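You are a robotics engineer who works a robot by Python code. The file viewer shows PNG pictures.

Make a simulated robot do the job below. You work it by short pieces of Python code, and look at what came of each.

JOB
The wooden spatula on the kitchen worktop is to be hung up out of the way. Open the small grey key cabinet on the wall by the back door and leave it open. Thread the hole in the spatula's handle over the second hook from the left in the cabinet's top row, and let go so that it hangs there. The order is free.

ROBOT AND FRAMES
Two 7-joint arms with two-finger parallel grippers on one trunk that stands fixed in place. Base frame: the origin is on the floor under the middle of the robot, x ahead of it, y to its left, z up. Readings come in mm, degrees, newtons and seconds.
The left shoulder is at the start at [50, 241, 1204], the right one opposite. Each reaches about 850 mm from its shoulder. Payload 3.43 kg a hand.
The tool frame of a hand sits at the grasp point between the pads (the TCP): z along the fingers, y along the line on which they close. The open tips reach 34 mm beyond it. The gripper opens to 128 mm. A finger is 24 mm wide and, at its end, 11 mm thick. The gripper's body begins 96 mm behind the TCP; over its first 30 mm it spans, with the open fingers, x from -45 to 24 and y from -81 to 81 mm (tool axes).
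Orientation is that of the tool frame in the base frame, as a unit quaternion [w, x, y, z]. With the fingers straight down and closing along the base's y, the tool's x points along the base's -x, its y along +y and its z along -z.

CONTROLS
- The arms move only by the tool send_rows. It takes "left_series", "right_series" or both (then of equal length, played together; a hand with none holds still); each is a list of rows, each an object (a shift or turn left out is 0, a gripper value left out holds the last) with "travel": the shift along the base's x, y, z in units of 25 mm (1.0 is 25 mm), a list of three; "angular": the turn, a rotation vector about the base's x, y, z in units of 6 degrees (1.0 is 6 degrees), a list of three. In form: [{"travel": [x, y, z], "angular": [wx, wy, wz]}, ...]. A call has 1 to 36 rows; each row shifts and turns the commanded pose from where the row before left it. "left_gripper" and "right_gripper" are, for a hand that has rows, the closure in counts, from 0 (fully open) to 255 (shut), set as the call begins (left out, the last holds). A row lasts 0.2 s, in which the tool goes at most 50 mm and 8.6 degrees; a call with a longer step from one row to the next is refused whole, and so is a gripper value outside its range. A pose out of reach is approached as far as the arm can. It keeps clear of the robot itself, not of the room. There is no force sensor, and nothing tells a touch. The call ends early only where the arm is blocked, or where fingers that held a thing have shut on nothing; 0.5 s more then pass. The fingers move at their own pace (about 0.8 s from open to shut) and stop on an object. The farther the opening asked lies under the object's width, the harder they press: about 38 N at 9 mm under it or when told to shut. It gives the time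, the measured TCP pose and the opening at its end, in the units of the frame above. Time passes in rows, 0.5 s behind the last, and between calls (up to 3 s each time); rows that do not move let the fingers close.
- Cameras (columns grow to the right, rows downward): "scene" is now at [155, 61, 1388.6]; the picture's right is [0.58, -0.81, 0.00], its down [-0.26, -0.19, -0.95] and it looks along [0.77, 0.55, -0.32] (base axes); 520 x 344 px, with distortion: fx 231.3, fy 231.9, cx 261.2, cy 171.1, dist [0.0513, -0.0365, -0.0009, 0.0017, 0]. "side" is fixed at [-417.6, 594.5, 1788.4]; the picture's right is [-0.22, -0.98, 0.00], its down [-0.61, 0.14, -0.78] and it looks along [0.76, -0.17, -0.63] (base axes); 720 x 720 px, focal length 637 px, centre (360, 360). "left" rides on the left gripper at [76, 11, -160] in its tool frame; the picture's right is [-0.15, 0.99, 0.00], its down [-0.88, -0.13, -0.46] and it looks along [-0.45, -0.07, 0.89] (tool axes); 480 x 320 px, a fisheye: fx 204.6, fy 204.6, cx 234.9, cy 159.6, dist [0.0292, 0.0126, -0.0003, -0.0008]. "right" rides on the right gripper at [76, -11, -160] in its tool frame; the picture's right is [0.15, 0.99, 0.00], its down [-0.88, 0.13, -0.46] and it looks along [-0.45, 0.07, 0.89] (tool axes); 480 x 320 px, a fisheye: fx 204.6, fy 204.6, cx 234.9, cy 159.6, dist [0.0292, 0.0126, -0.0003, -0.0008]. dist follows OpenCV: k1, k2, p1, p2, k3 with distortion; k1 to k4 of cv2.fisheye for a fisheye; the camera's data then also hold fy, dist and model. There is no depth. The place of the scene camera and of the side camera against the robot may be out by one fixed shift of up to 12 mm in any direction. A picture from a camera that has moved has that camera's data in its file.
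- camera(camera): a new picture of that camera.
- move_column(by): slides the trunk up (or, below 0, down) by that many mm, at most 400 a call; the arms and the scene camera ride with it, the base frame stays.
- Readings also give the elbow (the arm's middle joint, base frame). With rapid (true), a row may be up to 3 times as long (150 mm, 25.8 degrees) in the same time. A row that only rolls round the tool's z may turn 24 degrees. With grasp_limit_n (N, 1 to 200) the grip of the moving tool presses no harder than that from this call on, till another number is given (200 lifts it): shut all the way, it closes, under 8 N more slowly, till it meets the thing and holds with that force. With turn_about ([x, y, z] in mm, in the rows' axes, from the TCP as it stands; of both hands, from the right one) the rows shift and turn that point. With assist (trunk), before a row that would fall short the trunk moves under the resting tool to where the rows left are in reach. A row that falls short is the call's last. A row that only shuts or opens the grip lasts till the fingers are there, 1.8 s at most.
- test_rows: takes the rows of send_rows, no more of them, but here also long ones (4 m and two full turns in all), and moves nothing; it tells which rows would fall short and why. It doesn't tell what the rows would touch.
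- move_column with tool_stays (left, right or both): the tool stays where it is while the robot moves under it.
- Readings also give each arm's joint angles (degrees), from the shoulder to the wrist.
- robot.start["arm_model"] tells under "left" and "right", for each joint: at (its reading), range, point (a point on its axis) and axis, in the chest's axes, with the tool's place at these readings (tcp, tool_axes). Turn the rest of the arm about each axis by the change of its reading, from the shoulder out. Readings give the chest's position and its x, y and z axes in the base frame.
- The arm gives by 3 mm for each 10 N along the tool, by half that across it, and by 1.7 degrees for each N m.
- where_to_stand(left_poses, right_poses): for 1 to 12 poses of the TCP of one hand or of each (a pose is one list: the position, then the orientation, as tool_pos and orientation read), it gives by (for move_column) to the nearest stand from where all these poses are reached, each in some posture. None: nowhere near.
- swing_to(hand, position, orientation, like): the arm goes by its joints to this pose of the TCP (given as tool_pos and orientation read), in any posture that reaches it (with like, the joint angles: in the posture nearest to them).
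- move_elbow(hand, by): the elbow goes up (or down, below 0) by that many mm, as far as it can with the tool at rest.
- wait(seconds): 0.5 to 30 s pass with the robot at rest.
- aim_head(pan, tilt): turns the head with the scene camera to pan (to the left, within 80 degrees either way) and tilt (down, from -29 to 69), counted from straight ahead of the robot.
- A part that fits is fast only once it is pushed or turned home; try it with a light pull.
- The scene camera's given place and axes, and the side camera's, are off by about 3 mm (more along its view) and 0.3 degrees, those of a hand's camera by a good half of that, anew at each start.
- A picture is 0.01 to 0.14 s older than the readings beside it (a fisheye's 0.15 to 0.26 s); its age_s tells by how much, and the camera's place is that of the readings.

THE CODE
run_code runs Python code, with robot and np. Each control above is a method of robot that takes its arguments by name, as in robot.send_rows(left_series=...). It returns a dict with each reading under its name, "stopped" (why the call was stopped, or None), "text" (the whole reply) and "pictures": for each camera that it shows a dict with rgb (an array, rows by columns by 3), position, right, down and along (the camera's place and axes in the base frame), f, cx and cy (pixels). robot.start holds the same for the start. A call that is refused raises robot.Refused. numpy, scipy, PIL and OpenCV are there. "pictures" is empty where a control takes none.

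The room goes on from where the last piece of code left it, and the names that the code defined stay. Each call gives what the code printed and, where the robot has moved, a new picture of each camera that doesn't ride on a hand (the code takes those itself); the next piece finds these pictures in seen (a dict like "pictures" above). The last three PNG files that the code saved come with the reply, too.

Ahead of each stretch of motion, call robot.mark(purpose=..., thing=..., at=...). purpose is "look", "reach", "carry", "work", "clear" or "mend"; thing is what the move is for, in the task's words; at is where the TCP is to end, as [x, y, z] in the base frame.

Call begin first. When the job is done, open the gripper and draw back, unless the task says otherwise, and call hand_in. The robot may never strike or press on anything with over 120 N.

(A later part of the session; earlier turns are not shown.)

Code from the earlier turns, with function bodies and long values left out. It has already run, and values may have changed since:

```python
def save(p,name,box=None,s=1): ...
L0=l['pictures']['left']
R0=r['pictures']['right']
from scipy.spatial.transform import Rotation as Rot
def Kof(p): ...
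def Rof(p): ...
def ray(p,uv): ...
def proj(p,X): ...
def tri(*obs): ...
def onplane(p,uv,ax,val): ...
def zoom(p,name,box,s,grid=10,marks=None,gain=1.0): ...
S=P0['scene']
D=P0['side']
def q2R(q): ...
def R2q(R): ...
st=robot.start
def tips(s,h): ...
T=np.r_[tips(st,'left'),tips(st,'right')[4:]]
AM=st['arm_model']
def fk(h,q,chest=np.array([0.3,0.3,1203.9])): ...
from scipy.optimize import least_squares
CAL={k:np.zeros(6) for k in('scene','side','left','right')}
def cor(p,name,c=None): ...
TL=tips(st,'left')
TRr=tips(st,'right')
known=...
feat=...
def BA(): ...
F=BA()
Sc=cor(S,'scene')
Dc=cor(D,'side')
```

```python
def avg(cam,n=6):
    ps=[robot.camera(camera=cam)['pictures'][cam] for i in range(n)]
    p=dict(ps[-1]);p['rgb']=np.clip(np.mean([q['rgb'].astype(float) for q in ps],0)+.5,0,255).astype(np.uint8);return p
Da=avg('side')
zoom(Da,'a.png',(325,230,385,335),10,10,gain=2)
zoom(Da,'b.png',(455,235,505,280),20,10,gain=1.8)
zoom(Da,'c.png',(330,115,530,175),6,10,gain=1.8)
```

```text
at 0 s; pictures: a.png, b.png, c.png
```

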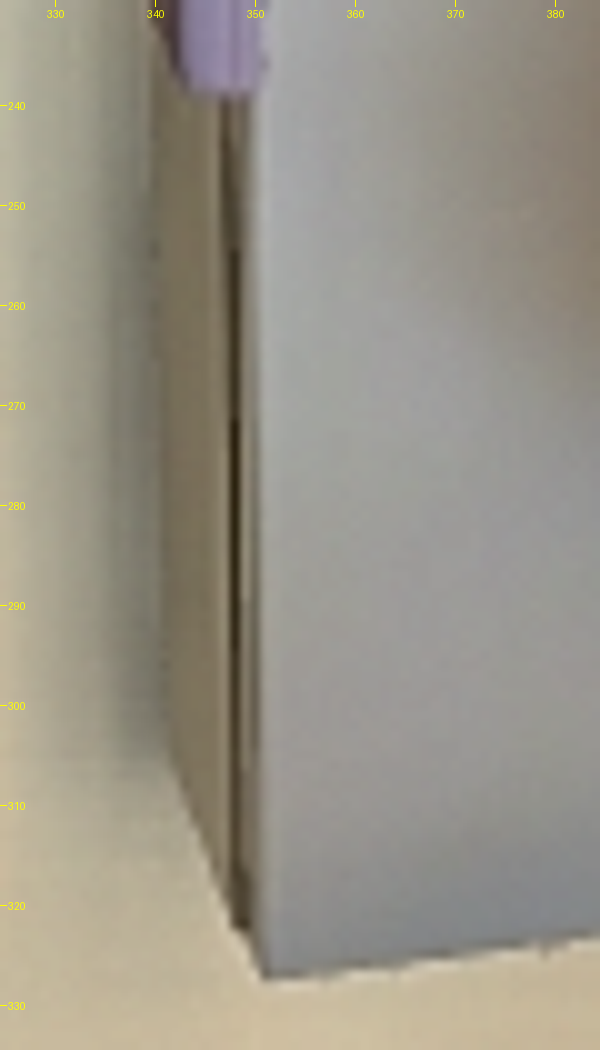

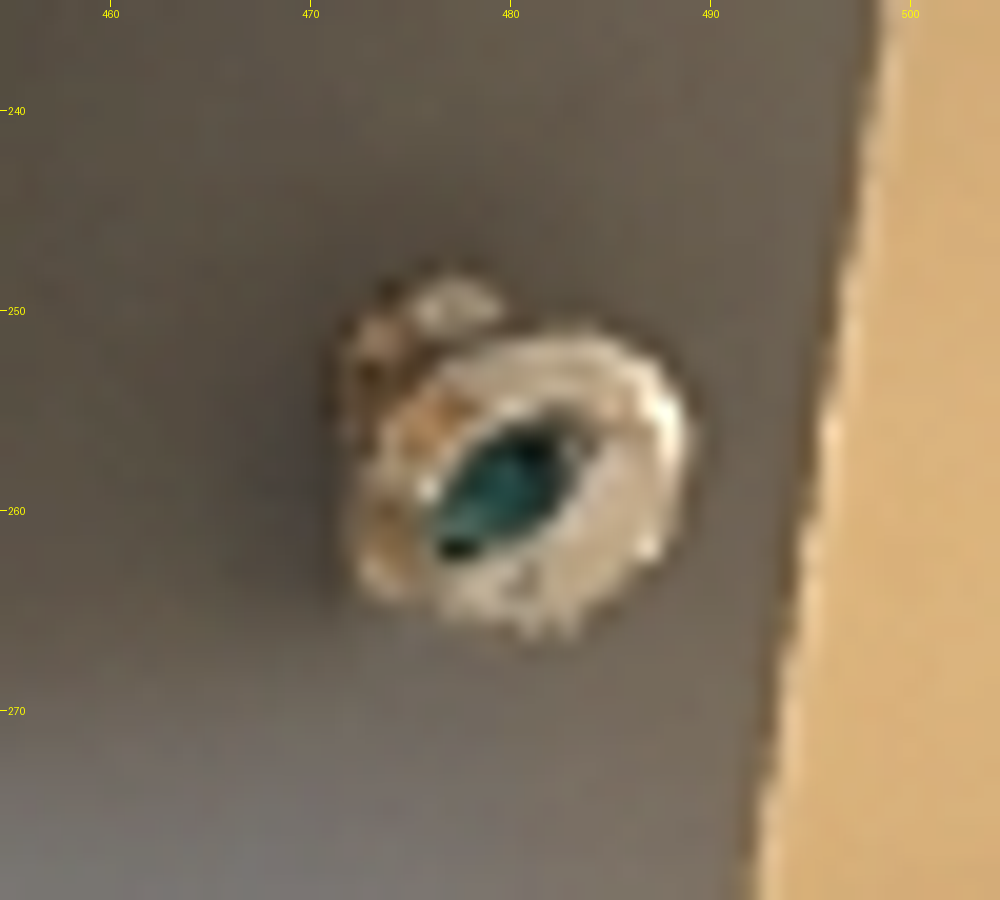

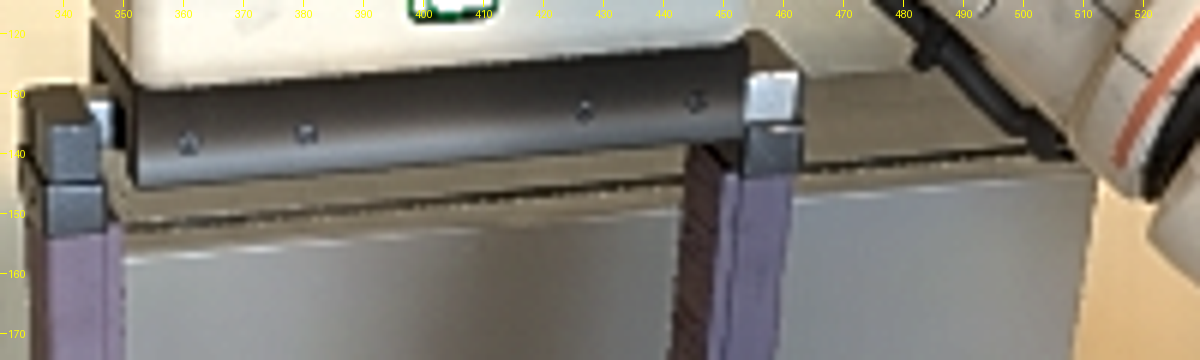

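```python
def frame(z,x):
    z=np.array(z,float);z/=np.linalg.norm(z);x=np.array(x,float);x-=z*(x@z);x/=np.linalg.norm(x);return np.c_[x,np.cross(z,x),z]
def ik(h,p,R,q0,w=0.02,chest=np.array([0.3,0.3,1203.9]),elbow=None):
    rg=np.array(AM[h]['range']);q0=np.clip(np.array(q0,float),rg[:,0]+1e-3,rg[:,1]-1e-3)
    def f(q):
        a,B,pts=fk(h,q,chest)
        r=np.r_[a-p,Rot.from_matrix(B@R.T).as_rotvec()*300,w*(q-q0)]
        return r if elbow is None else np.r_[r,0.02*(pts[3]-elbow)]
    s=least_squares(f,q0,bounds=(rg[:,0],rg[:,1]));return s.x,np.linalg.norm(s.fun[:6])
def mkrows(poses):
    rows=[]
    for (p0,A),(p1,B) in zip(poses[:-1],poses[1:]):
        rows.append({'travel':[float(v) for v in (np.array(p1)-p0)/25],'angular':[float(v) for v in np.degrees(Rot.from_matrix(B@A.T).as_rotvec())/6]})
    return rows
def line(p0,A,p1,B,step=35,ang=7,ease=False,n=None):
    p0=np.array(p0,float);p1=np.array(p1,float);rv=Rot.from_matrix(B@A.T).as_rotvec()
    if n is None: n=max(1,int(np.ceil(max(np.linalg.norm(p1-p0)/step,np.degrees(np.linalg.norm(rv))/ang))))
    ts=np.linspace(0,1,n+1)
    return [(p0+(p1-p0)*t,Rot.from_rotvec(rv*t).as_matrix()@A) for t in ts]
def Rz(a): return Rot.from_euler('z',a,degrees=True).as_matrix()
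KN=np.array([586,125.3,1163.7]);HG=np.array([618,378,1163.7])
def doorpose(th,psi,side,HG=HG,d=22):
    k=HG+Rz(-th)@(KN-HG);R=Rz(psi)@frame([1,0,0],[0,side,0]);return k-R[:,2]*d,R
q0=st['left_joint angles'];p0=np.array(st['left_tool_pos']);A0=q2R(st['left_orientation'])
for side in(1,-1):
    print('side',side)
    q=[10,20,0,100,0,0,0]
    for th,psi in((0,-5),(30,-15),(60,-27),(90,-42),(110,-52)):
        p,R=doorpose(th,psi,side);q,e=ik('left',p,R,q);print(th,p,q,round(e,1),fk('left',q)[2][3],fk('left',q)[2][5])
    p,R=doorpose(0,-5,side)
    ps=line(p0,A0,p-R[:,2]*60,R,n=6)+[doorpose(th,psi,side) for th,psi in((0,-5),(30,-15),(60,-27),(90,-42),(110,-52))]
    print(robot.test_rows(left_series=mkrows(ps))['text'])
```

```text
side 1
0 [ 564.08  127.22 1163.7 ] [ 30.34  19.22 -33.57 129.47 -16.86 -67.97 -51.12] 0.0 [214.42 333.07 956.51] [ 329.    147.88 1163.79]
30 [ 442.69  180.85 1163.7 ] [  3.68  20.08  -3.69 144.    17.4  -50.14 -79.93] 54.8 [ 88.99 346.71 914.15] [ 267.08  255.86 1138.69]
60 [ 363.55  289.35 1163.7 ] [  -7.48   15.2    53.38  144.     91.86  -73.16 -117.71] 28.6 [ 23.78 338.27 909.87] [ 171.92  426.85 1156.03]
90 [ 348.95  424.72 1163.7 ] [  -1.82   30.68   65.64  114.21  114.53  -92.31 -130.1 ] 0.0 [ 50.4  415.36 946.43] [ 173.61  582.68 1163.71]
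110 [ 377.94  511.83 1163.7 ] [   9.3    47.21   56.22   80.    119.34 -104.71 -144.27] 0.0 [  93.39  480.29 1009.88] [ 232.68  697.83 1163.7 ]
left hand would fall short: row 1, 2, 3, 4, 5, 6, 7, 8, 9, 10, 11 (row 1: the arm would meet the robot's body; short by 31.0 mm and 10.0 degrees; another posture of the arm reaches the last pose; with assist the robot looks for a place from which the rows are in reach)
side -1
0 [ 564.08  127.22 1163.7 ] [ 14.04 -23.    -9.7  129.46 -12.43 -55.21  77.41] 0.0 [138.38 117.22 933.13] [ 328.99  147.85 1163.59]
30 [ 442.69  180.85 1163.7 ] [  5.64 -16.06  10.18 144.    29.06 -65.48  59.49] 54.7 [ 99.29 159.1  908.38] [ 267.    255.75 1138.42]
60 [ 363.55  289.35 1163.7 ] [  4.59   6.79  56.49 144.    87.69 -88.08  62.19] 28.6 [ 85.85 294.71 899.88] [ 171.9   426.82 1155.87]
90 [ 348.95  424.72 1163.7 ] [   9.41   26.37   67.6   114.22  108.22 -102.65   53.95] 0.0 [101.94 395.79 939.23] [ 173.59  582.65 1163.58]
110 [ 377.94  511.83 1163.7 ] [  18.94   42.87   59.28   80.01  110.83 -112.26   39.44] 0.0 [ 129.96  465.04 1003.39] [ 232.65  697.81 1163.57]
left hand would fall short: row 2, 3, 4, 5, 6, 7, 8, 9, 10 (row 2: the arm would meet the robot's body; short by 28.0 mm and 9.0 degrees; another posture of the arm reaches the last pose; with assist the robot looks for a place from which the rows are in reach)
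at 0 s; pictures: scene, side
```

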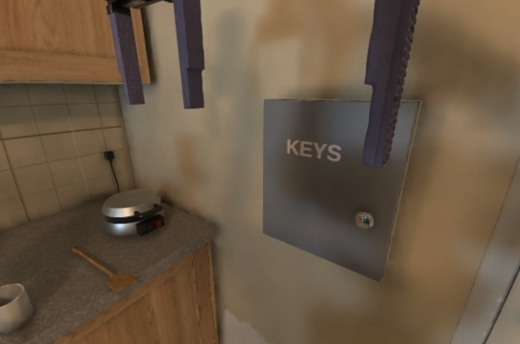

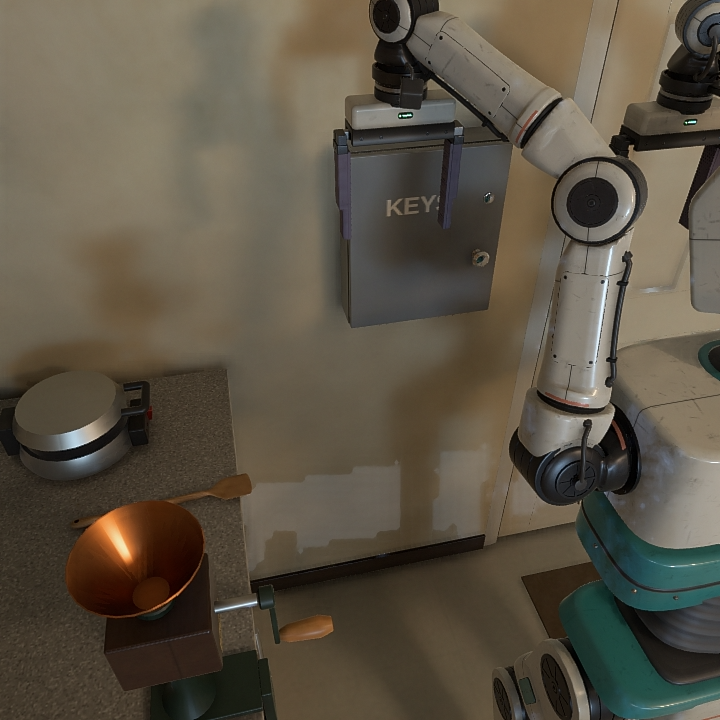

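```python
rng=np.random.default_rng(0)
rg=np.array(AM['left']['range'])
def sols(p,R,elbow,n=12,h='left'):
    out=[]
    for i in range(n):
        q,e=ik(h,p,R,rng.uniform(rg[:,0],rg[:,1]),w=0.0,elbow=np.array(elbow))
        if e<0.5 and not any(np.abs(q-o).max()<5 for o in out): out.append(q)
    return out
def swingpath(qa,qb,h='left'):
    return [fk(h,np.array(qa)+(np.array(qb)-qa)*t) for t in np.linspace(0,1,11)]
for side in(1,-1):
    p,R=doorpose(0,-35,side);p=p-R[:,2]*90
    print('side',side,p)
    for q in sols(p,R,[120,380,900]):
        sp=swingpath(np.array(q0),q);P=np.array([s[0] for s in sp])
        print(q,fk('left',q)[2][3],'min',P.min(0),'max',P.max(0))
def pickR(b): return frame([0,np.sin(np.radians(b)),-np.cos(np.radians(b))],[0,1,0])
def hangR(b): return frame([np.cos(np.radians(b)),0,np.sin(np.radians(b))],[0,0,1])
for b in(15,25):
    R=pickR(b);p=np.array([329,770,919])-R[:,2]*25
    print('pick',b)
    for el in([200,450,900],[350,350,1150]):
        for q in sols(p,R,el): print(q,fk('left',q)[2][3])
    R=hangR(b);p=np.array([660,290,1190])-R[:,2]*25
    print('hang',b)
    for q in sols(p,R,[150,330,900]): print(q,fk('left',q)[2][3])
```

```text
side 1 [ 494.25  189.54 1163.7 ]
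[   9.96   23.5    10.26  135.72 -120.66   56.45   77.68] [118.67 368.35 928.66] min [ 124.14  189.54 1163.7 ] max [ 499.82  562.31 1503.74]
[   9.96   23.5    10.27  135.71   59.36  -56.46 -102.33] [118.65 368.35 928.66] min [ 157.32  189.54 1163.7 ] max [ 508.82  766.07 1492.94]
side -1 [ 494.25  189.54 1163.7 ]
[   9.93   23.49   10.25  135.72 -120.66   56.43 -102.33] [118.54 368.33 928.62] min [ 124.21  189.54 1163.7 ] max [ 499.87  562.31 1503.75]
[  9.93  23.49  10.27 135.71  59.36 -56.44  77.65] [118.52 368.33 928.62] min [ 157.36  189.54 1163.7 ] max [ 508.82  766.07 1492.8 ]
[  51.49   83.12  -59.34  135.7   -16.13  -16.69 -172.  ] [  99.11  547.24 1178.12] min [-149.29  165.45 1163.59] max [ 494.28  663.73 1666.9 ]
[ 50.81  83.07 -58.66 135.7  164.    16.66   7.78] [  99.05  547.2  1177.6 ] min [ -44.64  189.54 1163.55] max [ 494.27  756.32 1692.27]
pick 15
[ 40.85  41.75  47.39  63.57 164.   104.88  23.71] [ 205.47  458.91 1045.24]
[ -66.     90.15   59.16   63.54 -100.61   77.45   65.74] [  70.93  551.48 1201.8 ]
[  25.1    54.62   31.5    63.57 -164.    104.89   41.38] [ 138.31  500.33 1056.31]
[ 139.85   53.23  147.     63.45  155.36  -43.47 -134.04] [ 177.14  496.37 1328.28]
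[  59.42   31.92   66.02   63.53  -48.28  -95.08 -172.  ] [ 272.68  420.95 1081.98]
[ 80.24  27.52  86.94  63.54 101.28  77.86  -0.57] [ 312.37  402.46 1159.95]
[  25.16   54.65   31.45   63.5  -164.    104.88   41.37] [ 138.44  500.39 1056.5 ]
[-66.   145.14 -59.18  63.56  45.51  48.45   9.13] [ 277.88  432.85 1293.98]
hang 15
[  22.03    1.67    8.02  113.05 -164.     31.13  -13.12] [184.91 253.28 924.15]
[ 23.09  29.65 -12.26 113.05 164.    31.13  44.7 ] [174.81 391.16 961.78]
[  21.24   15.42   -1.49  113.06    0.37  -29.08 -164.83] [177.3  323.39 932.44]
[ 21.7    4.26   6.22 113.06  13.29 -30.46 172.  ] [183.09 266.67 924.16]
pick 25
[ 32.16  36.57  46.69  76.16 164.   101.34  26.79] [ 189.89  437.9  1007.78]
[ 145.59   96.92 -147.     76.22 -119.32   80.02   75.25] [  49.16  550.59 1172.55]
[  31.85   36.8    46.44   76.17  -15.5  -101.45 -152.87] [ 188.47  438.82 1007.7 ]
[  13.41   53.01   31.99   76.15 -164.    101.34   48.92] [ 108.17  495.49 1034.6 ]
[ 145.61   96.93 -147.     76.21   60.67  -80.04 -104.76] [  49.14  550.58 1172.5 ]
[ 79.79  18.55  89.66  76.14 102.37  66.24  -4.98] [ 333.33  359.12 1153.08]
[  52.45   24.49   64.56   76.13  -45.71  -90.04 -172.  ] [ 273.32  386.46 1043.36]
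[-56.87 147.   -50.98  76.11  25.57  27.12  20.38] [ 267.83  423.43 1330.81]
[ -45.7   138.49  -41.55   76.14  164.    -26.01 -131.06] [ 220.62  456.95 1349.14]
hang 25
[ 18.94  15.44  -3.09 106.72 156.55  11.81  38.05] [166.32 322.94 927.44]
[  18.94   15.43   -3.07  106.73  -23.4   -11.82 -142.  ] [166.31 322.94 927.44]
[  18.99    6.63    3.76  106.73 -164.     11.16   -8.72] [169.38 278.59 919.36]
at 0 s; pictures: none, as the robot has not moved
```

```python
Lc=cor(L0,'left');Rc=cor(R0,'right')
print('wall/top',onplane(Dc,(470,127),2,1376.5),'gap',onplane(Dc,(470,141.5),2,1376.5),'front',onplane(Dc,(470,146.8),2,1376.5))
print('cupboard',onplane(Sc,(150,83),0,700))
print('edge',onplane(Dc,(227,369),2,912),onplane(Dc,(246,560),2,912),onplane(Lc,(314,50),2,912),onplane(Lc,(316.5,105),2,912))
print('waffle',onplane(Lc,(385,94),2,930),onplane(Dc,(65,479.5),2,920))
def armpts(h,q,chest=np.array([0.3,0.3,1203.9]),gap=30):
    p,R,pts=fk(h,q,chest);out=[]
    for t in np.linspace(0,1,8): out.append(np.r_[pts[1]+(pts[3]-pts[1])*t,50]);out.append(np.r_[pts[3]+(pts[5]-pts[3])*t,45])
    for z in(-200,-170): out.append(np.r_[p+R@[0,0,z],42])
    for y in(-45,0,45): out.append(np.r_[p+R@[-10,y,-128],38])
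    out.append(np.r_[p+R@[78,11 if h=='left' else -11,-170],28])
    for z in(-80,-50,-20,0,22):
        for s in(-1,1): out.append(np.r_[p+R@[0,s*(gap/2+6),z],12])
    return np.array(out)
def boxd(P,lo,hi):
    d=np.maximum(np.array(lo)-P[:,:3],P[:,:3]-np.array(hi));return np.linalg.norm(np.maximum(d,0),axis=1)+np.minimum(d.max(1),0)-P[:,3]
def clear(P,th,H=np.array([618,378,0])):
    Q=P.copy();Q[:,:3]=(P[:,:3]-H)@Rz(th).T+H
    o={'door':boxd(Q,[609,82,1023],[628,378,1377]),'wall':695-P[:,0]-P[:,3],'top':boxd(P,[-1000,635,0],[700,1300,912]),
     'grind':boxd(P,[-80,640,900],[85,830,1260]),'crank':boxd(P,[-30,525,990],[30,640,1130]),'mug':boxd(P,[85,675,900],[185,780,1000]),'waf':boxd(P,[420,785,900],[650,1060,1030]),'cup':boxd(P,[-1000,900,1400],[700,1300,2200])}
    return {k:int(v.min()) for k,v in o.items()}
def devi(P):
    a,b=P[0],P[-1];u=(b-a)/np.linalg.norm(b-a);t=np.clip((P-a)@u,0,np.linalg.norm(b-a));return np.linalg.norm(P-a-np.outer(t,u),axis=1).max()
SPD=(F['hole']-F['neck']);SPD[2]=0;SPD/=np.linalg.norm(SPD);print(SPD)
def pickR(b): return frame(SPD*np.sin(np.radians(b))+np.array([0,0,-np.cos(np.radians(b))]),SPD)
for b,up in((20,70),(25,80),(30,90)):
    R=pickR(b);p=np.array([328,775,913])-R[:,2]*(34+up)
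    q,e=ik('left',p,R,[45,35,55,70,150,100,20],w=0.02)
    sp=swingpath(np.array(q0),q);P=np.array([s[0] for s in sp])
    print(b,p,q,e,fk('left',q)[2][3],'dev',devi(P),clear(armpts('left',q),105))
    if b==25:
        for t,s in zip(np.linspace(0,1,11),sp): print(s[0],s[1][:,2],s[2][3],clear(armpts('left',np.array(q0)+(q-q0)*t,gap=128),0))
```

```text
wall/top [ 703.76  127.42 1376.5 ] gap [ 633.9   153.56 1376.5 ] front [ 610.03  162.5  1376.5 ]
cupboard [ 700.    990.89 1420.4 ]
edge [669.58 636.38 912.  ] [190.48 637.79 912.  ] [258.25 637.87 912.  ] [442.21 637.13 912.  ]
waffle [413.37 913.1  930.  ] [417.65 932.38 920.  ]
[-0.07  1.    0.  ]
20 [ 330.65  739.53 1010.73] [ 50.52  34.83  48.01  75.39 146.5  110.31  19.19] 0.0014565579976300084 [ 248.72  430.75 1057.83] dev 126.48753765408516 {'door': 23, 'wall': 277, 'top': 66, 'grind': 166, 'crank': 169, 'mug': 112, 'waf': 65, 'cup': 221}
25 [ 331.59  726.96 1016.32] [ 47.08  31.18  46.81  83.19 145.26 109.94  19.42] 0.0023855379162074837 [ 248.36  414.49 1038.46] dev 126.32397117960463 {'door': 16, 'wall': 275, 'top': 72, 'grind': 168, 'crank': 177, 'mug': 112, 'waf': 70, 'cup': 234}
[ 349.33  369.76 1408.72] [ 0. -0. -1.] [ 139.96  209.91 1499.67] {'door': 247, 'wall': 297, 'top': 439, 'grind': 343, 'crank': 243, 'mug': 430, 'waf': 489, 'cup': 447}
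[ 387.33  389.4  1339.16] [-0.05 -0.19 -0.98] [ 197.39  233.21 1477.42] {'door': 187, 'wall': 248, 'top': 419, 'grind': 348, 'crank': 243, 'mug': 418, 'waf': 418, 'cup': 405}
[ 412.73  414.17 1269.95] [-0.06 -0.34 -0.94] [ 248.3   256.19 1442.86] {'door': 154, 'wall': 219, 'top': 341, 'grind': 314, 'crank': 243, 'mug': 373, 'waf': 357, 'cup': 361}
[ 425.35  446.36 1202.91] [-0.02 -0.41 -0.91] [ 289.97  278.71 1398.05] {'door': 159, 'wall': 209, 'top': 265, 'grind': 272, 'crank': 243, 'mug': 333, 'waf': 299, 'cup': 311}
[ 424.67  486.63 1140.9 ] [ 0.04 -0.42 -0.91] [ 320.37  300.63 1345.63] {'door': 187, 'wall': 215, 'top': 193, 'grind': 239, 'crank': 243, 'mug': 294, 'waf': 237, 'cup': 272}
[ 411.3   533.69 1088.07] [ 0.08 -0.35 -0.93] [ 338.21  321.82 1288.61] {'door': 212, 'wall': 232, 'top': 129, 'grind': 214, 'crank': 241, 'mug': 245, 'waf': 177, 'cup': 252}
[ 388.37  584.37 1048.82] [ 0.1  -0.23 -0.97] [ 343.03  342.2  1230.13] {'door': 215, 'wall': 254, 'top': 91, 'grind': 191, 'crank': 236, 'mug': 202, 'waf': 124, 'cup': 243}
[ 361.97  634.11 1025.73] [ 0.09 -0.06 -0.99] [ 335.14  361.69 1173.26] {'door': 223, 'wall': 273, 'top': 79, 'grind': 175, 'crank': 226, 'mug': 160, 'waf': 82, 'cup': 241}
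[ 339.87  677.64 1017.5 ] [ 0.04  0.12 -0.99] [ 315.57  380.25 1120.83] {'door': 243, 'wall': 283, 'top': 63, 'grind': 173, 'crank': 213, 'mug': 101, 'waf': 51, 'cup': 245}
[ 328.87  709.91 1017.83] [ 0.    0.28 -0.96] [ 285.94  397.85 1075.26] {'door': 273, 'wall': 283, 'top': 64, 'grind': 168, 'crank': 198, 'mug': 68, 'waf': 36, 'cup': 230}
[ 331.59  726.96 1016.32] [-0.03  0.42 -0.91] [ 248.36  414.49 1038.46] {'door': 301, 'wall': 275, 'top': 72, 'grind': 164, 'crank': 177, 'mug': 64, 'waf': 35, 'cup': 234}
30 [ 332.61  713.17 1020.39] [ 43.62  27.64  45.28  90.23 143.81 109.07  20.13] 0.003373240268375728 [ 245.43  397.92 1019.57] dev 124.95642598931698 {'door': 6, 'wall': 274, 'top': 77, 'grind': 170, 'crank': 184, 'mug': 113, 'waf': 77, 'cup': 252}
at 0 s; pictures: none, as the robot has not moved
```

```python
qr0=np.array(st['right_joint angles']);pr0=np.array(st['right_tool_pos']);Ar0=q2R(st['right_orientation'])
for side in(-1,1):
    p,R=doorpose(0,30,side);pre=p-R[:,2]*70
    ps=line(pr0,Ar0,pre,R,n=16)
    ps2=[doorpose(th,psi,side) for th,psi in((0,30),(12,28),(24,26),(35,25))]
    R2=Rz(50)@ps2[-1][1]
    ps2+=[(np.array([440,60,1164]),R2),(np.array([495,135,1164]),R2),(np.array([410,220,1164]),R2),(np.array([380,380,1164]),R2)]
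    q=qr0.copy();print('side',side)
    for i,(a,B) in enumerate(ps[1:]+ps2):
        q,e=ik('right',a,B,q)
        if i%3==0 or i>14: print(a,q,round(e,1),fk('right',q)[2][3],fk('right',q)[2][5])
    print(robot.test_rows(right_series=mkrows(ps+ps2))['text'])
```

```text
side -1
[ 318.05   14.33 1373.98] [ 154.12    0.63  -99.01   62.19  -34.65  112.19 -119.2 ] 0.0 [ 188.46 -224.47 1481.6 ] [ 294.54   26.71 1608.48]
[ 355.71   27.33 1331.92] [ 155.53    0.65  -98.93   77.95  -50.7    99.35 -130.45] 0.0 [ 181.58 -224.58 1484.92] [ 257.81   60.25 1544.13]
[ 393.36   40.32 1289.87] [ 156.2     1.34 -101.05   96.33  -68.98   84.32 -133.89] 0.0 [ 179.02 -228.44 1486.3 ] [ 229.11   66.67 1457.28]
[ 431.02   53.31 1247.81] [ 155.69    0.16 -107.92  113.35  -94.79   70.93 -128.94] 0.0 [ 183.51 -222.64 1483.89] [ 221.88   47.3  1357.  ]
[ 468.67   66.31 1205.76] [ 149.9    -3.65 -120.78  124.24 -132.87   67.85 -117.86] 0.0 [ 213.71 -203.91 1465.45] [ 245.19    8.69 1255.08]
[ 506.33   79.3  1163.7 ] [ 150.82  -23.   -143.7   122.81 -164.     69.79  -96.35] 17.2 [ 201.24 -108.77 1441.09] [ 291.24  -22.46 1167.43]
[ 566.95  114.3  1163.7 ] [ 142.77  -23.   -145.8   106.62 -164.     60.41 -102.73] 21.7 [ 233.42 -109.32 1417.57] [ 350.49   16.33 1170.69]
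[ 514.74  127.15 1163.7 ] [ 145.01  -23.   -140.46  114.18 -162.4    67.74 -103.93] 0.0 [ 223.7  -107.95 1424.71] [ 306.37   16.33 1163.63]
[ 466.21  150.52 1163.7 ] [ 143.65  -23.   -129.2   116.53 -153.15   75.56 -114.02] 0.0 [ 225.99 -105.42 1421.33] [ 254.11   47.04 1163.63]
[ 426.91  180.06 1163.7 ] [ 136.37  -23.   -118.95  114.85 -149.59   84.74 -125.8 ] 0.0 [ 249.44 -103.59 1398.8 ] [ 213.03   80.3  1163.63]
[ 440   60 1164] [ 167.47  -23.   -124.87  142.08 -164.     75.69  -91.69] 202.0 [ 121.97 -104.59 1473.68] [ 175.01  -41.14 1184.54]
[ 495  135 1164] [ 110.59   25.39 -107.17  102.06 -164.     -1.69 -172.  ] 80.7 [ 322.17 -356.44 1299.74] [ 430.74  -81.06 1246.58]
[ 410  220 1164] [ 108.88   13.22 -100.7   110.2  -164.     19.67 -172.  ] 72.6 [ 341.25 -292.6  1299.47] [ 341.81    2.79 1243.01]
[ 380  380 1164] [ 106.26  -16.78  -99.31   82.94 -164.     22.43 -172.  ] 59.4 [ 330.62 -132.44 1282.31] [ 315.37  162.97 1228.05]
right hand would fall short: row 16, 17, 18, 19, 20, 21, 22, 23, 24 (row 16: joint 5 at its end (1 is at the shoulder); short by 12.0 mm and 6.0 degrees; another posture of the arm reaches the last pose; with assist the robot looks for a place from which the rows are in reach)
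side 1
[ 318.05   14.33 1373.98] [ 153.48    5.85  -99.67   66.06  -30.24  106.28 -110.09] 0.0 [ 191.84 -252.8  1480.11] [ 305.95   -6.09 1608.79]
[ 355.71   27.33 1331.92] [ 153.31   17.71 -102.56   87.64  -36.55   79.18  -98.82] 0.0 [ 189.46 -316.49 1471.06] [ 301.24  -48.32 1548.74]
[ 393.36   40.32 1289.87] [ 154.86   24.94 -110.08  106.89  -49.07   50.44  -82.51] 0.0 [ 179.26 -354.47 1462.59] [ 293.39  -76.31 1469.03]
[ 431.02   53.31 1247.81] [ 161.19   20.54 -126.57  121.99  -90.4    19.71  -33.88] 0.0 [ 156.97 -334.52 1480.14] [ 287.68  -85.32 1374.05]
[ 468.67   66.31 1205.76] [ 129.91   24.13 -112.67  128.89 -151.43   50.78   10.86] 0.0 [ 278.   -350.68 1384.32] [ 289.12  -72.79 1269.86]
[ 506.33   79.3  1163.7 ] [ 150.84  -23.   -143.7   122.82 -164.     69.78   83.65] 17.2 [ 201.14 -108.77 1441.15] [ 291.24  -22.45 1167.52]
[ 566.95  114.3  1163.7 ] [ 142.79  -23.   -145.79  106.62 -164.     60.4    77.27] 21.7 [ 233.35 -109.32 1417.62] [ 350.49   16.34 1170.78]
[ 514.74  127.15 1163.7 ] [ 145.03  -23.   -140.45  114.18 -162.39   67.72   76.07] 0.0 [ 223.61 -107.95 1424.78] [ 306.36   16.36 1163.74]
[ 466.21  150.52 1163.7 ] [ 143.68  -23.   -129.19  116.53 -153.13   75.55   65.98] 0.0 [ 225.89 -105.42 1421.41] [ 254.09   47.07 1163.74]
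[ 426.91  180.06 1163.7 ] [ 136.4   -23.   -118.94  114.85 -149.57   84.72   54.2 ] 0.0 [ 249.34 -103.58 1398.9 ] [ 213.01   80.33 1163.74]
[ 440   60 1164] [ 167.48  -23.   -124.87  142.08 -164.     75.69   88.32] 202.0 [ 121.9  -104.58 1473.7 ] [ 175.    -41.13 1184.57]
[ 495  135 1164] [  82.98   29.2   -88.66  102.51 -164.     -1.85  -22.45] 0.0 [ 328.57 -374.57 1170.12] [ 433.88  -92.95 1164.09]
[ 410  220 1164] [  72.22   15.45  -80.04  110.47 -164.     20.05  -32.09] 0.0 [ 340.82 -304.45 1114.38] [ 348.89   -7.95 1164.06]
[ 380  380 1164] [  63.55  -16.13  -74.63   84.77 -164.     25.27  -47.78] 0.0 [ 314.47 -136.21 1078.43] [ 318.89  152.04 1164.07]
right hand would fall short: row 15, 16, 17, 18, 19, 21, 22, 23, 24 (row 15: joint 5 at its end (1 is at the shoulder); short by 17.0 mm and 6.0 degrees; another posture of the arm reaches the last pose; with assist the robot looks for a place from which the rows are in reach)
at 0 s; pictures: scene, side
```

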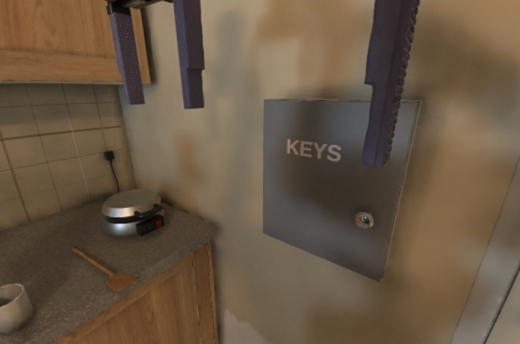

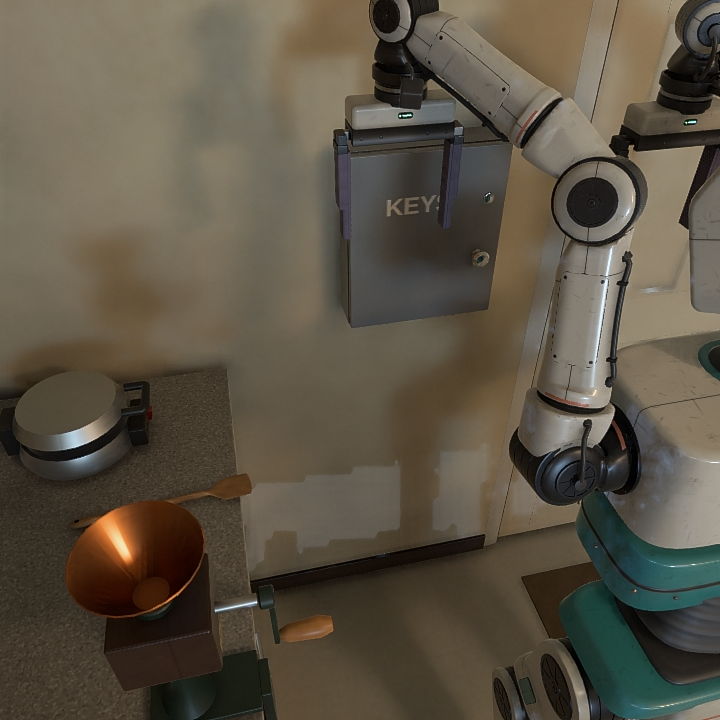

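```python
side=-1
p,R=doorpose(0,30,side);pre=p-R[:,2]*70
for el in([300,-400,1250],[300,-400,1120],[250,-330,1000]):
    q,e=ik('right',pre,R,[80,20,-80,120,0,-45,0],w=0,elbow=np.array(el))
    sp=swingpath(qr0,q,'right');P=np.array([s[0] for s in sp])
    print(q,e,'dev',devi(P))
    for t,s in zip(np.linspace(0,1,11),sp): print('  ',s[0],s[1][:,2],s[2][3],s[2][5],clear(armpts('right',qr0+(q-qr0)*t,gap=128),0)['door'])
    for a,B in ps2[:0]: pass
```

```text
[  96.78   19.81 -104.31  123.25   -5.35  -73.28   14.13] 0.046660981748928194 dev 182.6318563321601
   [ 305.      9.99 1388.28] [ 0. -0. -1.] [ 190.61 -228.12 1480.71] [ 304.83   10.18 1624.28] 288
   [ 332.11   70.35 1348.34] [-0.03  0.24 -0.97] [ 217.66 -238.18 1465.54] [ 339.29   13.18 1577.2 ] 237
   [ 350.07  126.55 1319.58] [-0.07  0.48 -0.88] [ 242.87 -248.24 1447.48] [ 365.9    14.5  1526.68] 194
   [ 364.27  174.12 1301.81] [-0.08  0.68 -0.73] [ 265.93 -258.3  1426.76] [ 384.27   14.09 1474.11] 161
   [ 379.68  209.3  1292.4 ] [-0.06  0.84 -0.54] [ 286.54 -268.34 1403.66] [ 394.26   11.91 1420.93] 139
   [ 399.63  229.24 1286.68] [ 0.02  0.94 -0.35] [ 304.43 -278.36 1378.48] [ 395.98    7.94 1368.59] 127
   [ 424.83  232.21 1279.14] [ 0.15  0.97 -0.17] [ 319.37 -288.33 1351.58] [ 389.81    2.16 1318.47] 101
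   [ 453.15  217.63 1264.74] [ 0.33  0.95 -0.03] [ 331.21 -298.26 1323.31] [ 376.38   -5.42 1271.86] 80
   [ 480.02  186.06 1240.36] [0.52 0.85 0.04] [ 339.79 -308.13 1294.06] [ 356.54  -14.79 1229.92] 67
   [ 499.63  139.09 1205.72] [0.71 0.7  0.05] [ 345.06 -317.93 1264.22] [ 331.34  -25.92 1193.61] 63
   [ 506.33   79.26 1163.71] [ 0.87  0.5  -0.  ] [ 346.96 -327.65 1234.2 ] [ 301.97  -38.78 1163.67] 71
[ 72.89  21.21 -82.76 123.25  -9.56 -70.24  -9.96] 0.03993430299386911 dev 198.4700914388888
   [ 305.      9.99 1388.28] [ 0. -0. -1.] [ 190.61 -228.12 1480.71] [ 304.83   10.18 1624.28] 288
   [ 329.46   73.86 1343.81] [-0.07  0.26 -0.96] [ 227.81 -238.82 1458.77] [ 346.29   13.62 1571.37] 235
   [ 340.75  133.63 1314.26] [-0.15  0.5  -0.85] [ 261.38 -249.55 1431.58] [ 376.34   15.41 1515.39] 195
   [ 347.33  183.81 1300.31] [-0.2   0.71 -0.67] [ 290.55 -260.29 1399.78] [ 395.27   15.43 1458.58] 165
   [ 357.06  219.97 1298.42] [-0.2   0.87 -0.44] [ 314.67 -271.01 1364.1 ] [ 403.78   13.59 1402.93] 146
   [ 375.13  239.11 1301.7 ] [-0.12  0.97 -0.2 ] [ 333.21 -281.72 1325.38] [ 402.88    9.79 1350.1 ] 135
   [ 402.73  239.84 1301.78] [0.04 1.   0.  ] [ 345.77 -292.39 1284.54] [ 393.77    4.01 1301.44] 123
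   [ 436.82  222.33 1290.96] [0.25 0.96 0.14] [ 352.14 -303.01 1242.52] [ 377.79   -3.77 1257.93] 93
   [ 470.91  188.02 1264.25] [0.49 0.85 0.19] [ 352.23 -313.58 1200.32] [ 356.28  -13.53 1220.25] 71
   [ 496.73  139.32 1220.68] [0.7  0.7  0.14] [ 346.12 -324.07 1158.9 ] [ 330.59  -25.22 1188.77] 62
   [ 506.33   79.27 1163.7 ] [0.87 0.5  0.  ] [ 334.06 -334.48 1119.22] [ 301.97  -38.78 1163.65] 71
[ 47.2   12.75 -59.9  123.24 -12.37 -65.05 -38.35] 0.025304622620588742 dev 228.43794290433493
   [ 305.      9.99 1388.28] [ 0. -0. -1.] [ 190.61 -228.12 1480.71] [ 304.83   10.18 1624.28] 288
   [ 322.55   81.32 1334.93] [-0.12  0.25 -0.96] [ 238.38 -234.15 1450.98] [ 351.23   21.77 1561.49] 235
   [ 320.5   147.5  1301.82] [-0.26  0.5  -0.83] [ 279.94 -240.29 1413.03] [ 381.25   30.04 1497.3 ] 203
   [ 312.39  201.95 1291.9 ] [-0.36  0.71 -0.61] [ 313.87 -246.51 1368.12] [ 396.87   34.63 1435.3 ] 180
   [ 311.24  239.6  1300.74] [-0.38  0.87 -0.33] [ 339.01 -252.83 1317.79] [ 400.61   35.31 1378.03] 168
   [ 325.87  257.38 1317.96] [-0.29  0.96 -0.04] [ 354.52 -259.23 1263.74] [ 395.19   31.97 1326.92] 163
   [ 358.5   254.45 1330.37] [-0.1   0.97  0.2 ] [ 359.87 -265.72 1207.82] [ 383.12   24.67 1282.52] 154
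   [ 404.27  231.97 1325.74] [0.16 0.93 0.34] [ 354.9  -272.28 1151.95] [ 366.5    13.58 1244.64] 123
   [ 452.75  192.7  1296.21] [0.45 0.82 0.35] [ 339.8  -278.92 1098.03] [ 346.88   -0.98 1212.68] 84
   [ 490.87  140.4  1240.39] [0.7  0.67 0.23] [ 315.11 -285.62 1047.91] [ 325.21  -18.6  1185.9 ] 64
   [ 506.32   79.28 1163.69] [0.87 0.5  0.  ] [ 281.73 -292.38 1003.29] [ 301.96  -38.76 1163.63] 71
at 0 s; pictures: none, as the robot has not moved
```

```python
R=pickR(22);p=np.array([328,775,913])-R[:,2]*(34+80)
q,e=ik('left',p,R,[55,30,58,78,135,100,15],w=0.02)
sp=swingpath(np.array(q0),q);P=np.array([s[0] for s in sp]);print(q,devi(P),P.min(0),P.max(0))
cl=[clear(armpts('left',np.array(q0)+(q-q0)*t,gap=128),0) for t in np.linspace(0,1,21)]
print({k:min(c[k] for c in cl) for k in cl[0]})
robot.mark(purpose='reach',thing='wooden spatula',at=[float(v) for v in p])
s=robot.swing_to(hand='left',position=[float(v) for v in p],orientation=R2q(R),like=[float(v) for v in q])
print(s['text'])
L1=avg('left');save(L1,'a.png',s=2.5)
```

```text
[ 57.16  28.07  53.65  79.05 133.33 105.43  12.08] 125.30178961827781 [ 331.18  369.76 1017.06] [ 429.83  732.41 1408.72]
{'door': 153, 'wall': 202, 'top': 65, 'grind': 163, 'crank': 194, 'mug': 63, 'waf': 31, 'cup': 222}
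t: 4.1
left_tool_pos: [331.0, 732.6, 1019.6]
left_orientation: [-0.142, 0.668, 0.719, 0.129]
left_finger_gap: 128.0
left_joint angles: [58.6, 27.2, 54.8, 78.9, 131.0, 104.1, 10.9]
left_elbow: [284.3, 397.4, 1076.2]
right_tool_pos: [305.6, 9.9, 1388.0]
right_orientation: [-0.001, 0.0, 1.0, 0.0]
right_finger_gap: 127.9
right_joint angles: [153.5, 1.2, -98.8, 58.2, -29.4, 115.4, -113.4]
right_elbow: [190.0, -228.1, 1479.6]
trunk travel left (down, up): [-376.0, 25.0]
chest position: [1.1, -0.4, 1204.2]
chest axes: [[1.0, 0.0, -0.0001], [0.0, 1.0, 0.0], [0.0001, 0.0, 1.0]]
head pan, tilt: [35.7, 18.9]
at 4 s; pictures: scene, side, a.png
```

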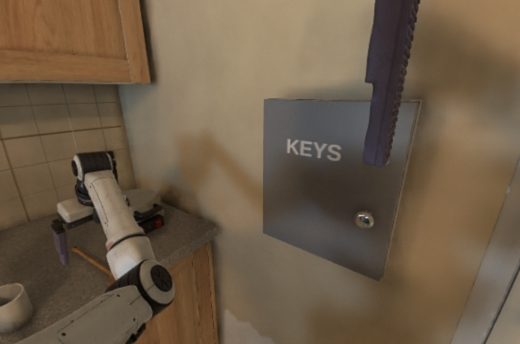

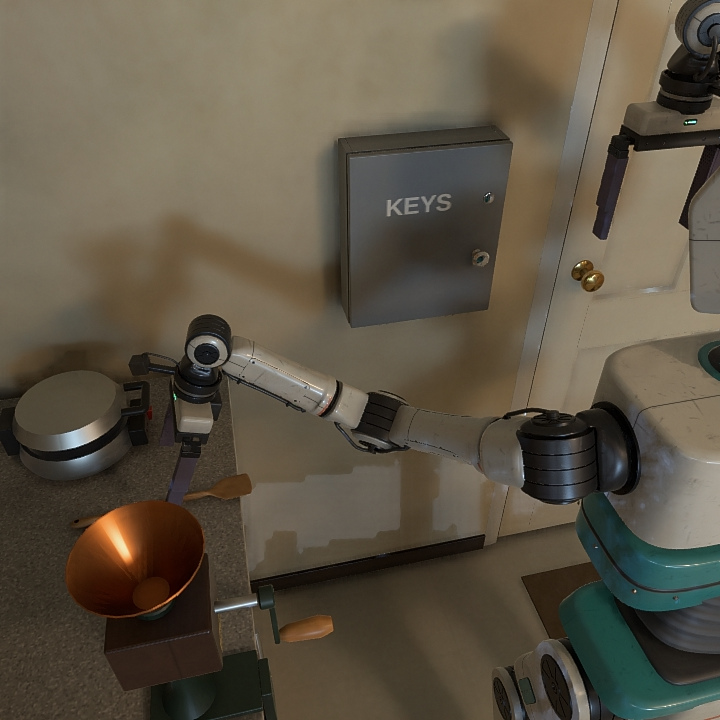

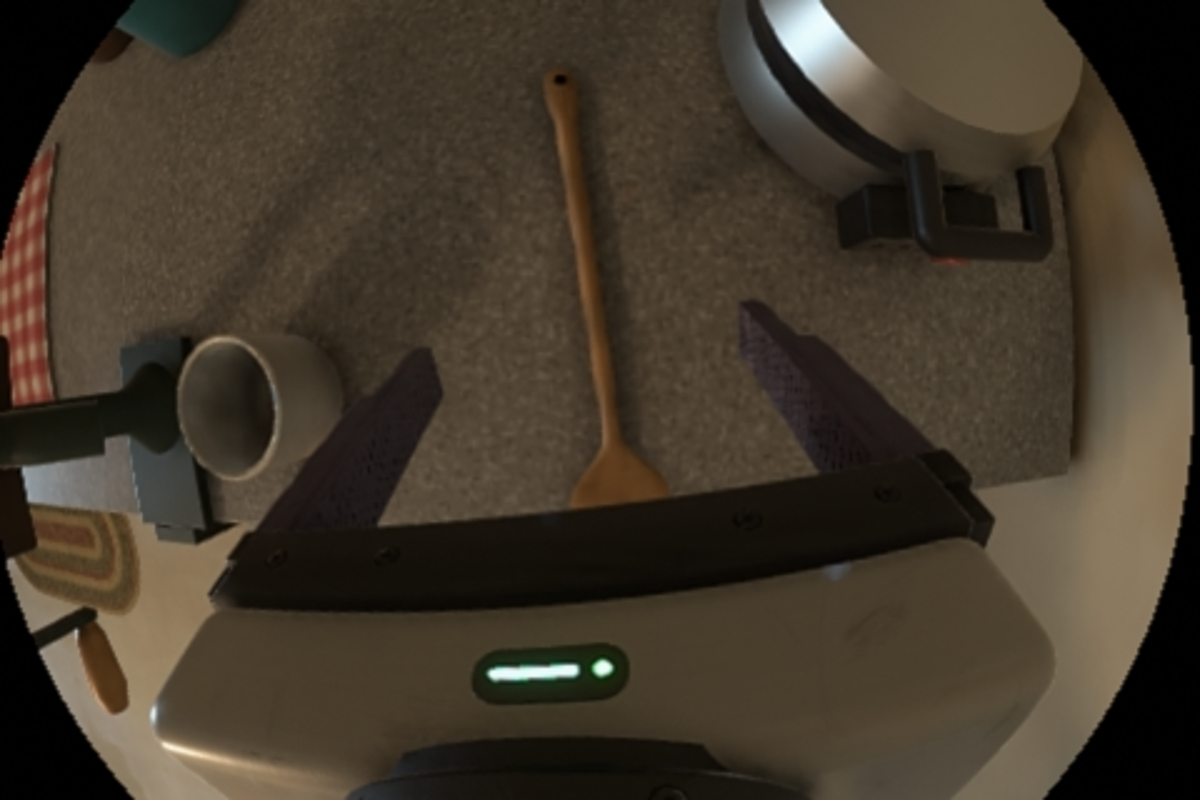

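```python
sL1=s
zoom(L1,'a.png',(200,15,260,75),15,10,gain=2)
D1=avg('side');S1=avg('scene')
p,R=doorpose(0,42,-1);pre=p-R[:,2]*65
q,e=ik('right',pre,R,[80,20,-80,120,0,-45,0],w=0,elbow=np.array([300,-400,1130]))
sp=swingpath(qr0,q,'right');P=np.array([x[0] for x in sp]);print(q,e,devi(P),P.max(0))
c=min(clear(armpts('right',qr0+(q-qr0)*t,gap=128),0)['door'] for t in np.linspace(0,1,21));print(c)
assert c>30 and devi(P)<190
robot.mark(purpose='reach',thing='key cabinet door knob',at=[float(v) for v in p])
s=robot.swing_to(hand='right',position=[float(v) for v in pre],orientation=R2q(R),like=[float(v) for v in q])
print(s['text'])
R1=avg('right');save(R1,'b.png',s=2.5)
```

```text
[ 73.42  31.89 -80.82 121.3   -4.68 -45.98 -10.36] 0.008499464063628304 161.4516371276927 [ 521.35  195.74 1388.28]
55
t: 8.3
left_tool_pos: [330.9, 732.2, 1019.4]
left_orientation: [-0.141, 0.668, 0.719, 0.129]
left_finger_gap: 128.0
left_joint angles: [58.1, 26.9, 55.3, 79.0, 131.1, 103.7, 11.2]
left_elbow: [283.6, 396.7, 1076.2]
right_tool_pos: [520.9, 65.7, 1163.4]
right_orientation: [0.647, -0.645, 0.289, -0.287]
right_finger_gap: 127.9
right_joint angles: [90.3, 31.7, -99.5, 121.1, -12.0, -48.4, 11.1]
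right_elbow: [324.5, -387.5, 1208.4]
trunk travel left (down, up): [-376.0, 25.0]
chest position: [0.6, -0.0, 1209.4]
chest axes: [[1.0, 0.0, 0.0002], [0.0, 1.0, 0.0001], [-0.0002, -0.0001, 1.0]]
head pan, tilt: [35.7, 18.9]
at 8 s; pictures: scene, side, a.png, b.png
```

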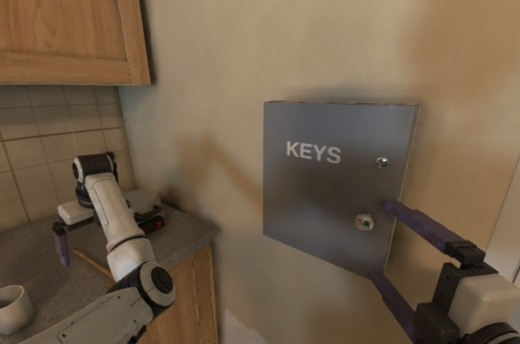

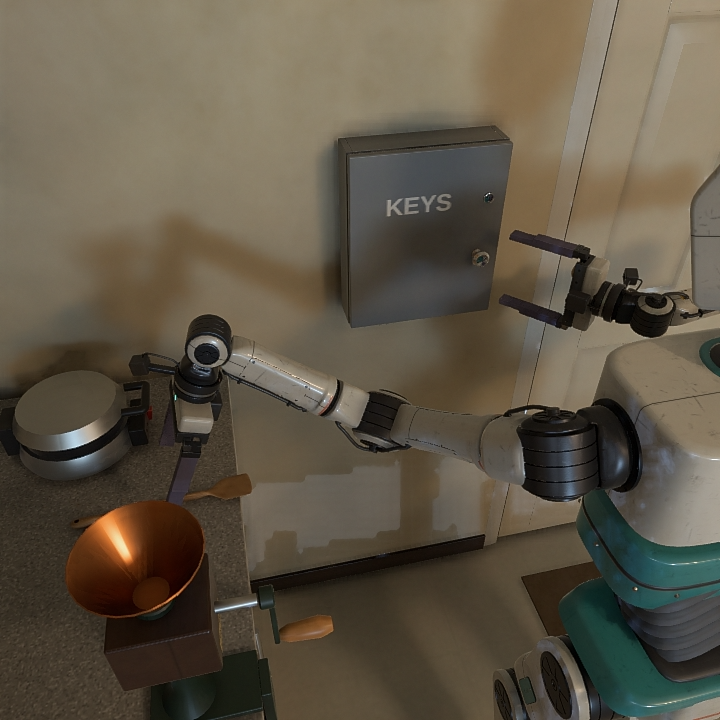

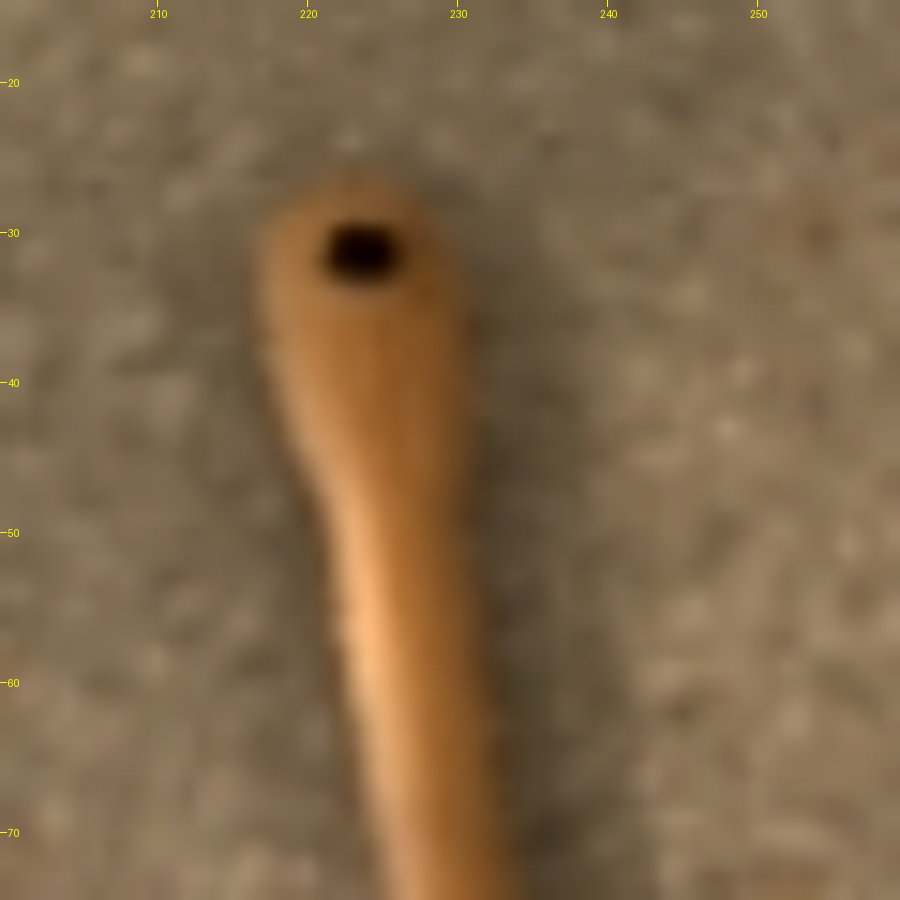

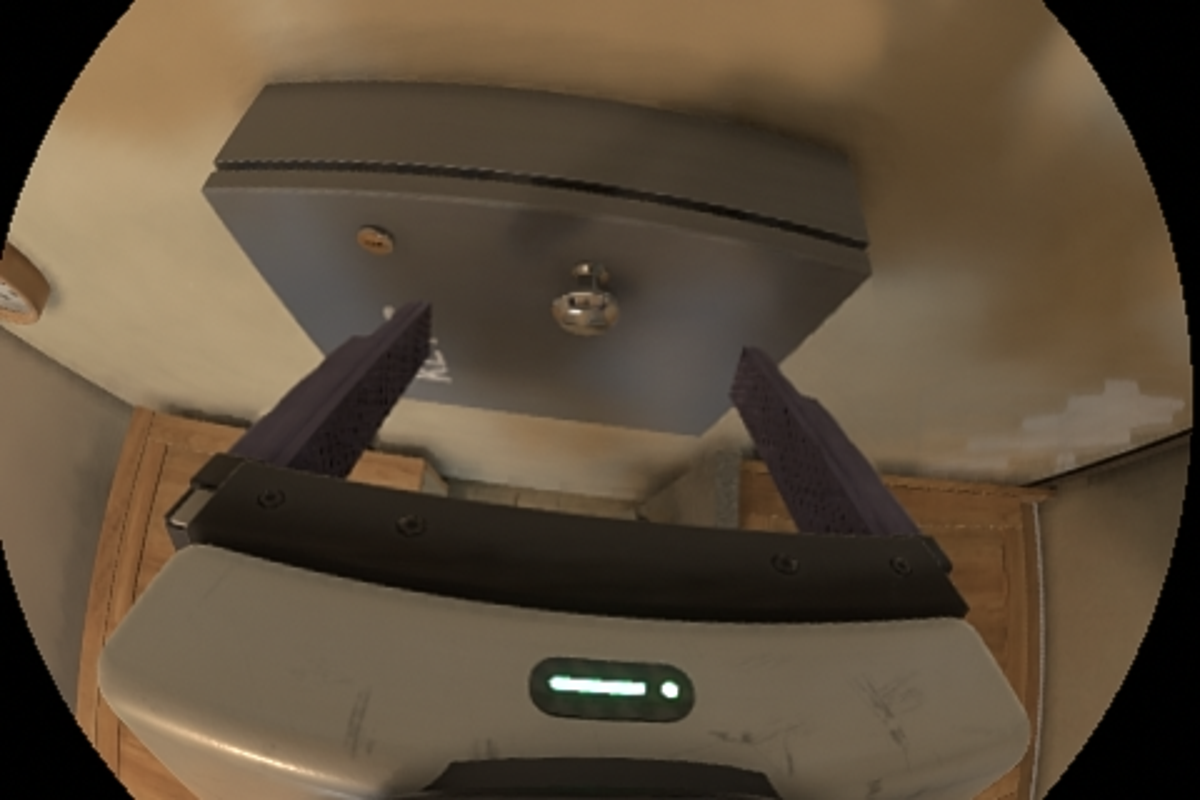

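```python
S2=avg('scene')
zoom(R1,'a.png',(205,90,265,145),14,10,gain=1.8)
zoom(R1,'b.png',(70,20,360,185),4,10,gain=1.8,marks=[F['BL'],F['BR'],F['TR'],F['knob']])
zoom(D1,'c.png',(330,115,530,215),6,10,gain=1.8)
```

```text
at 8 s; pictures: a.png, b.png, c.png
```

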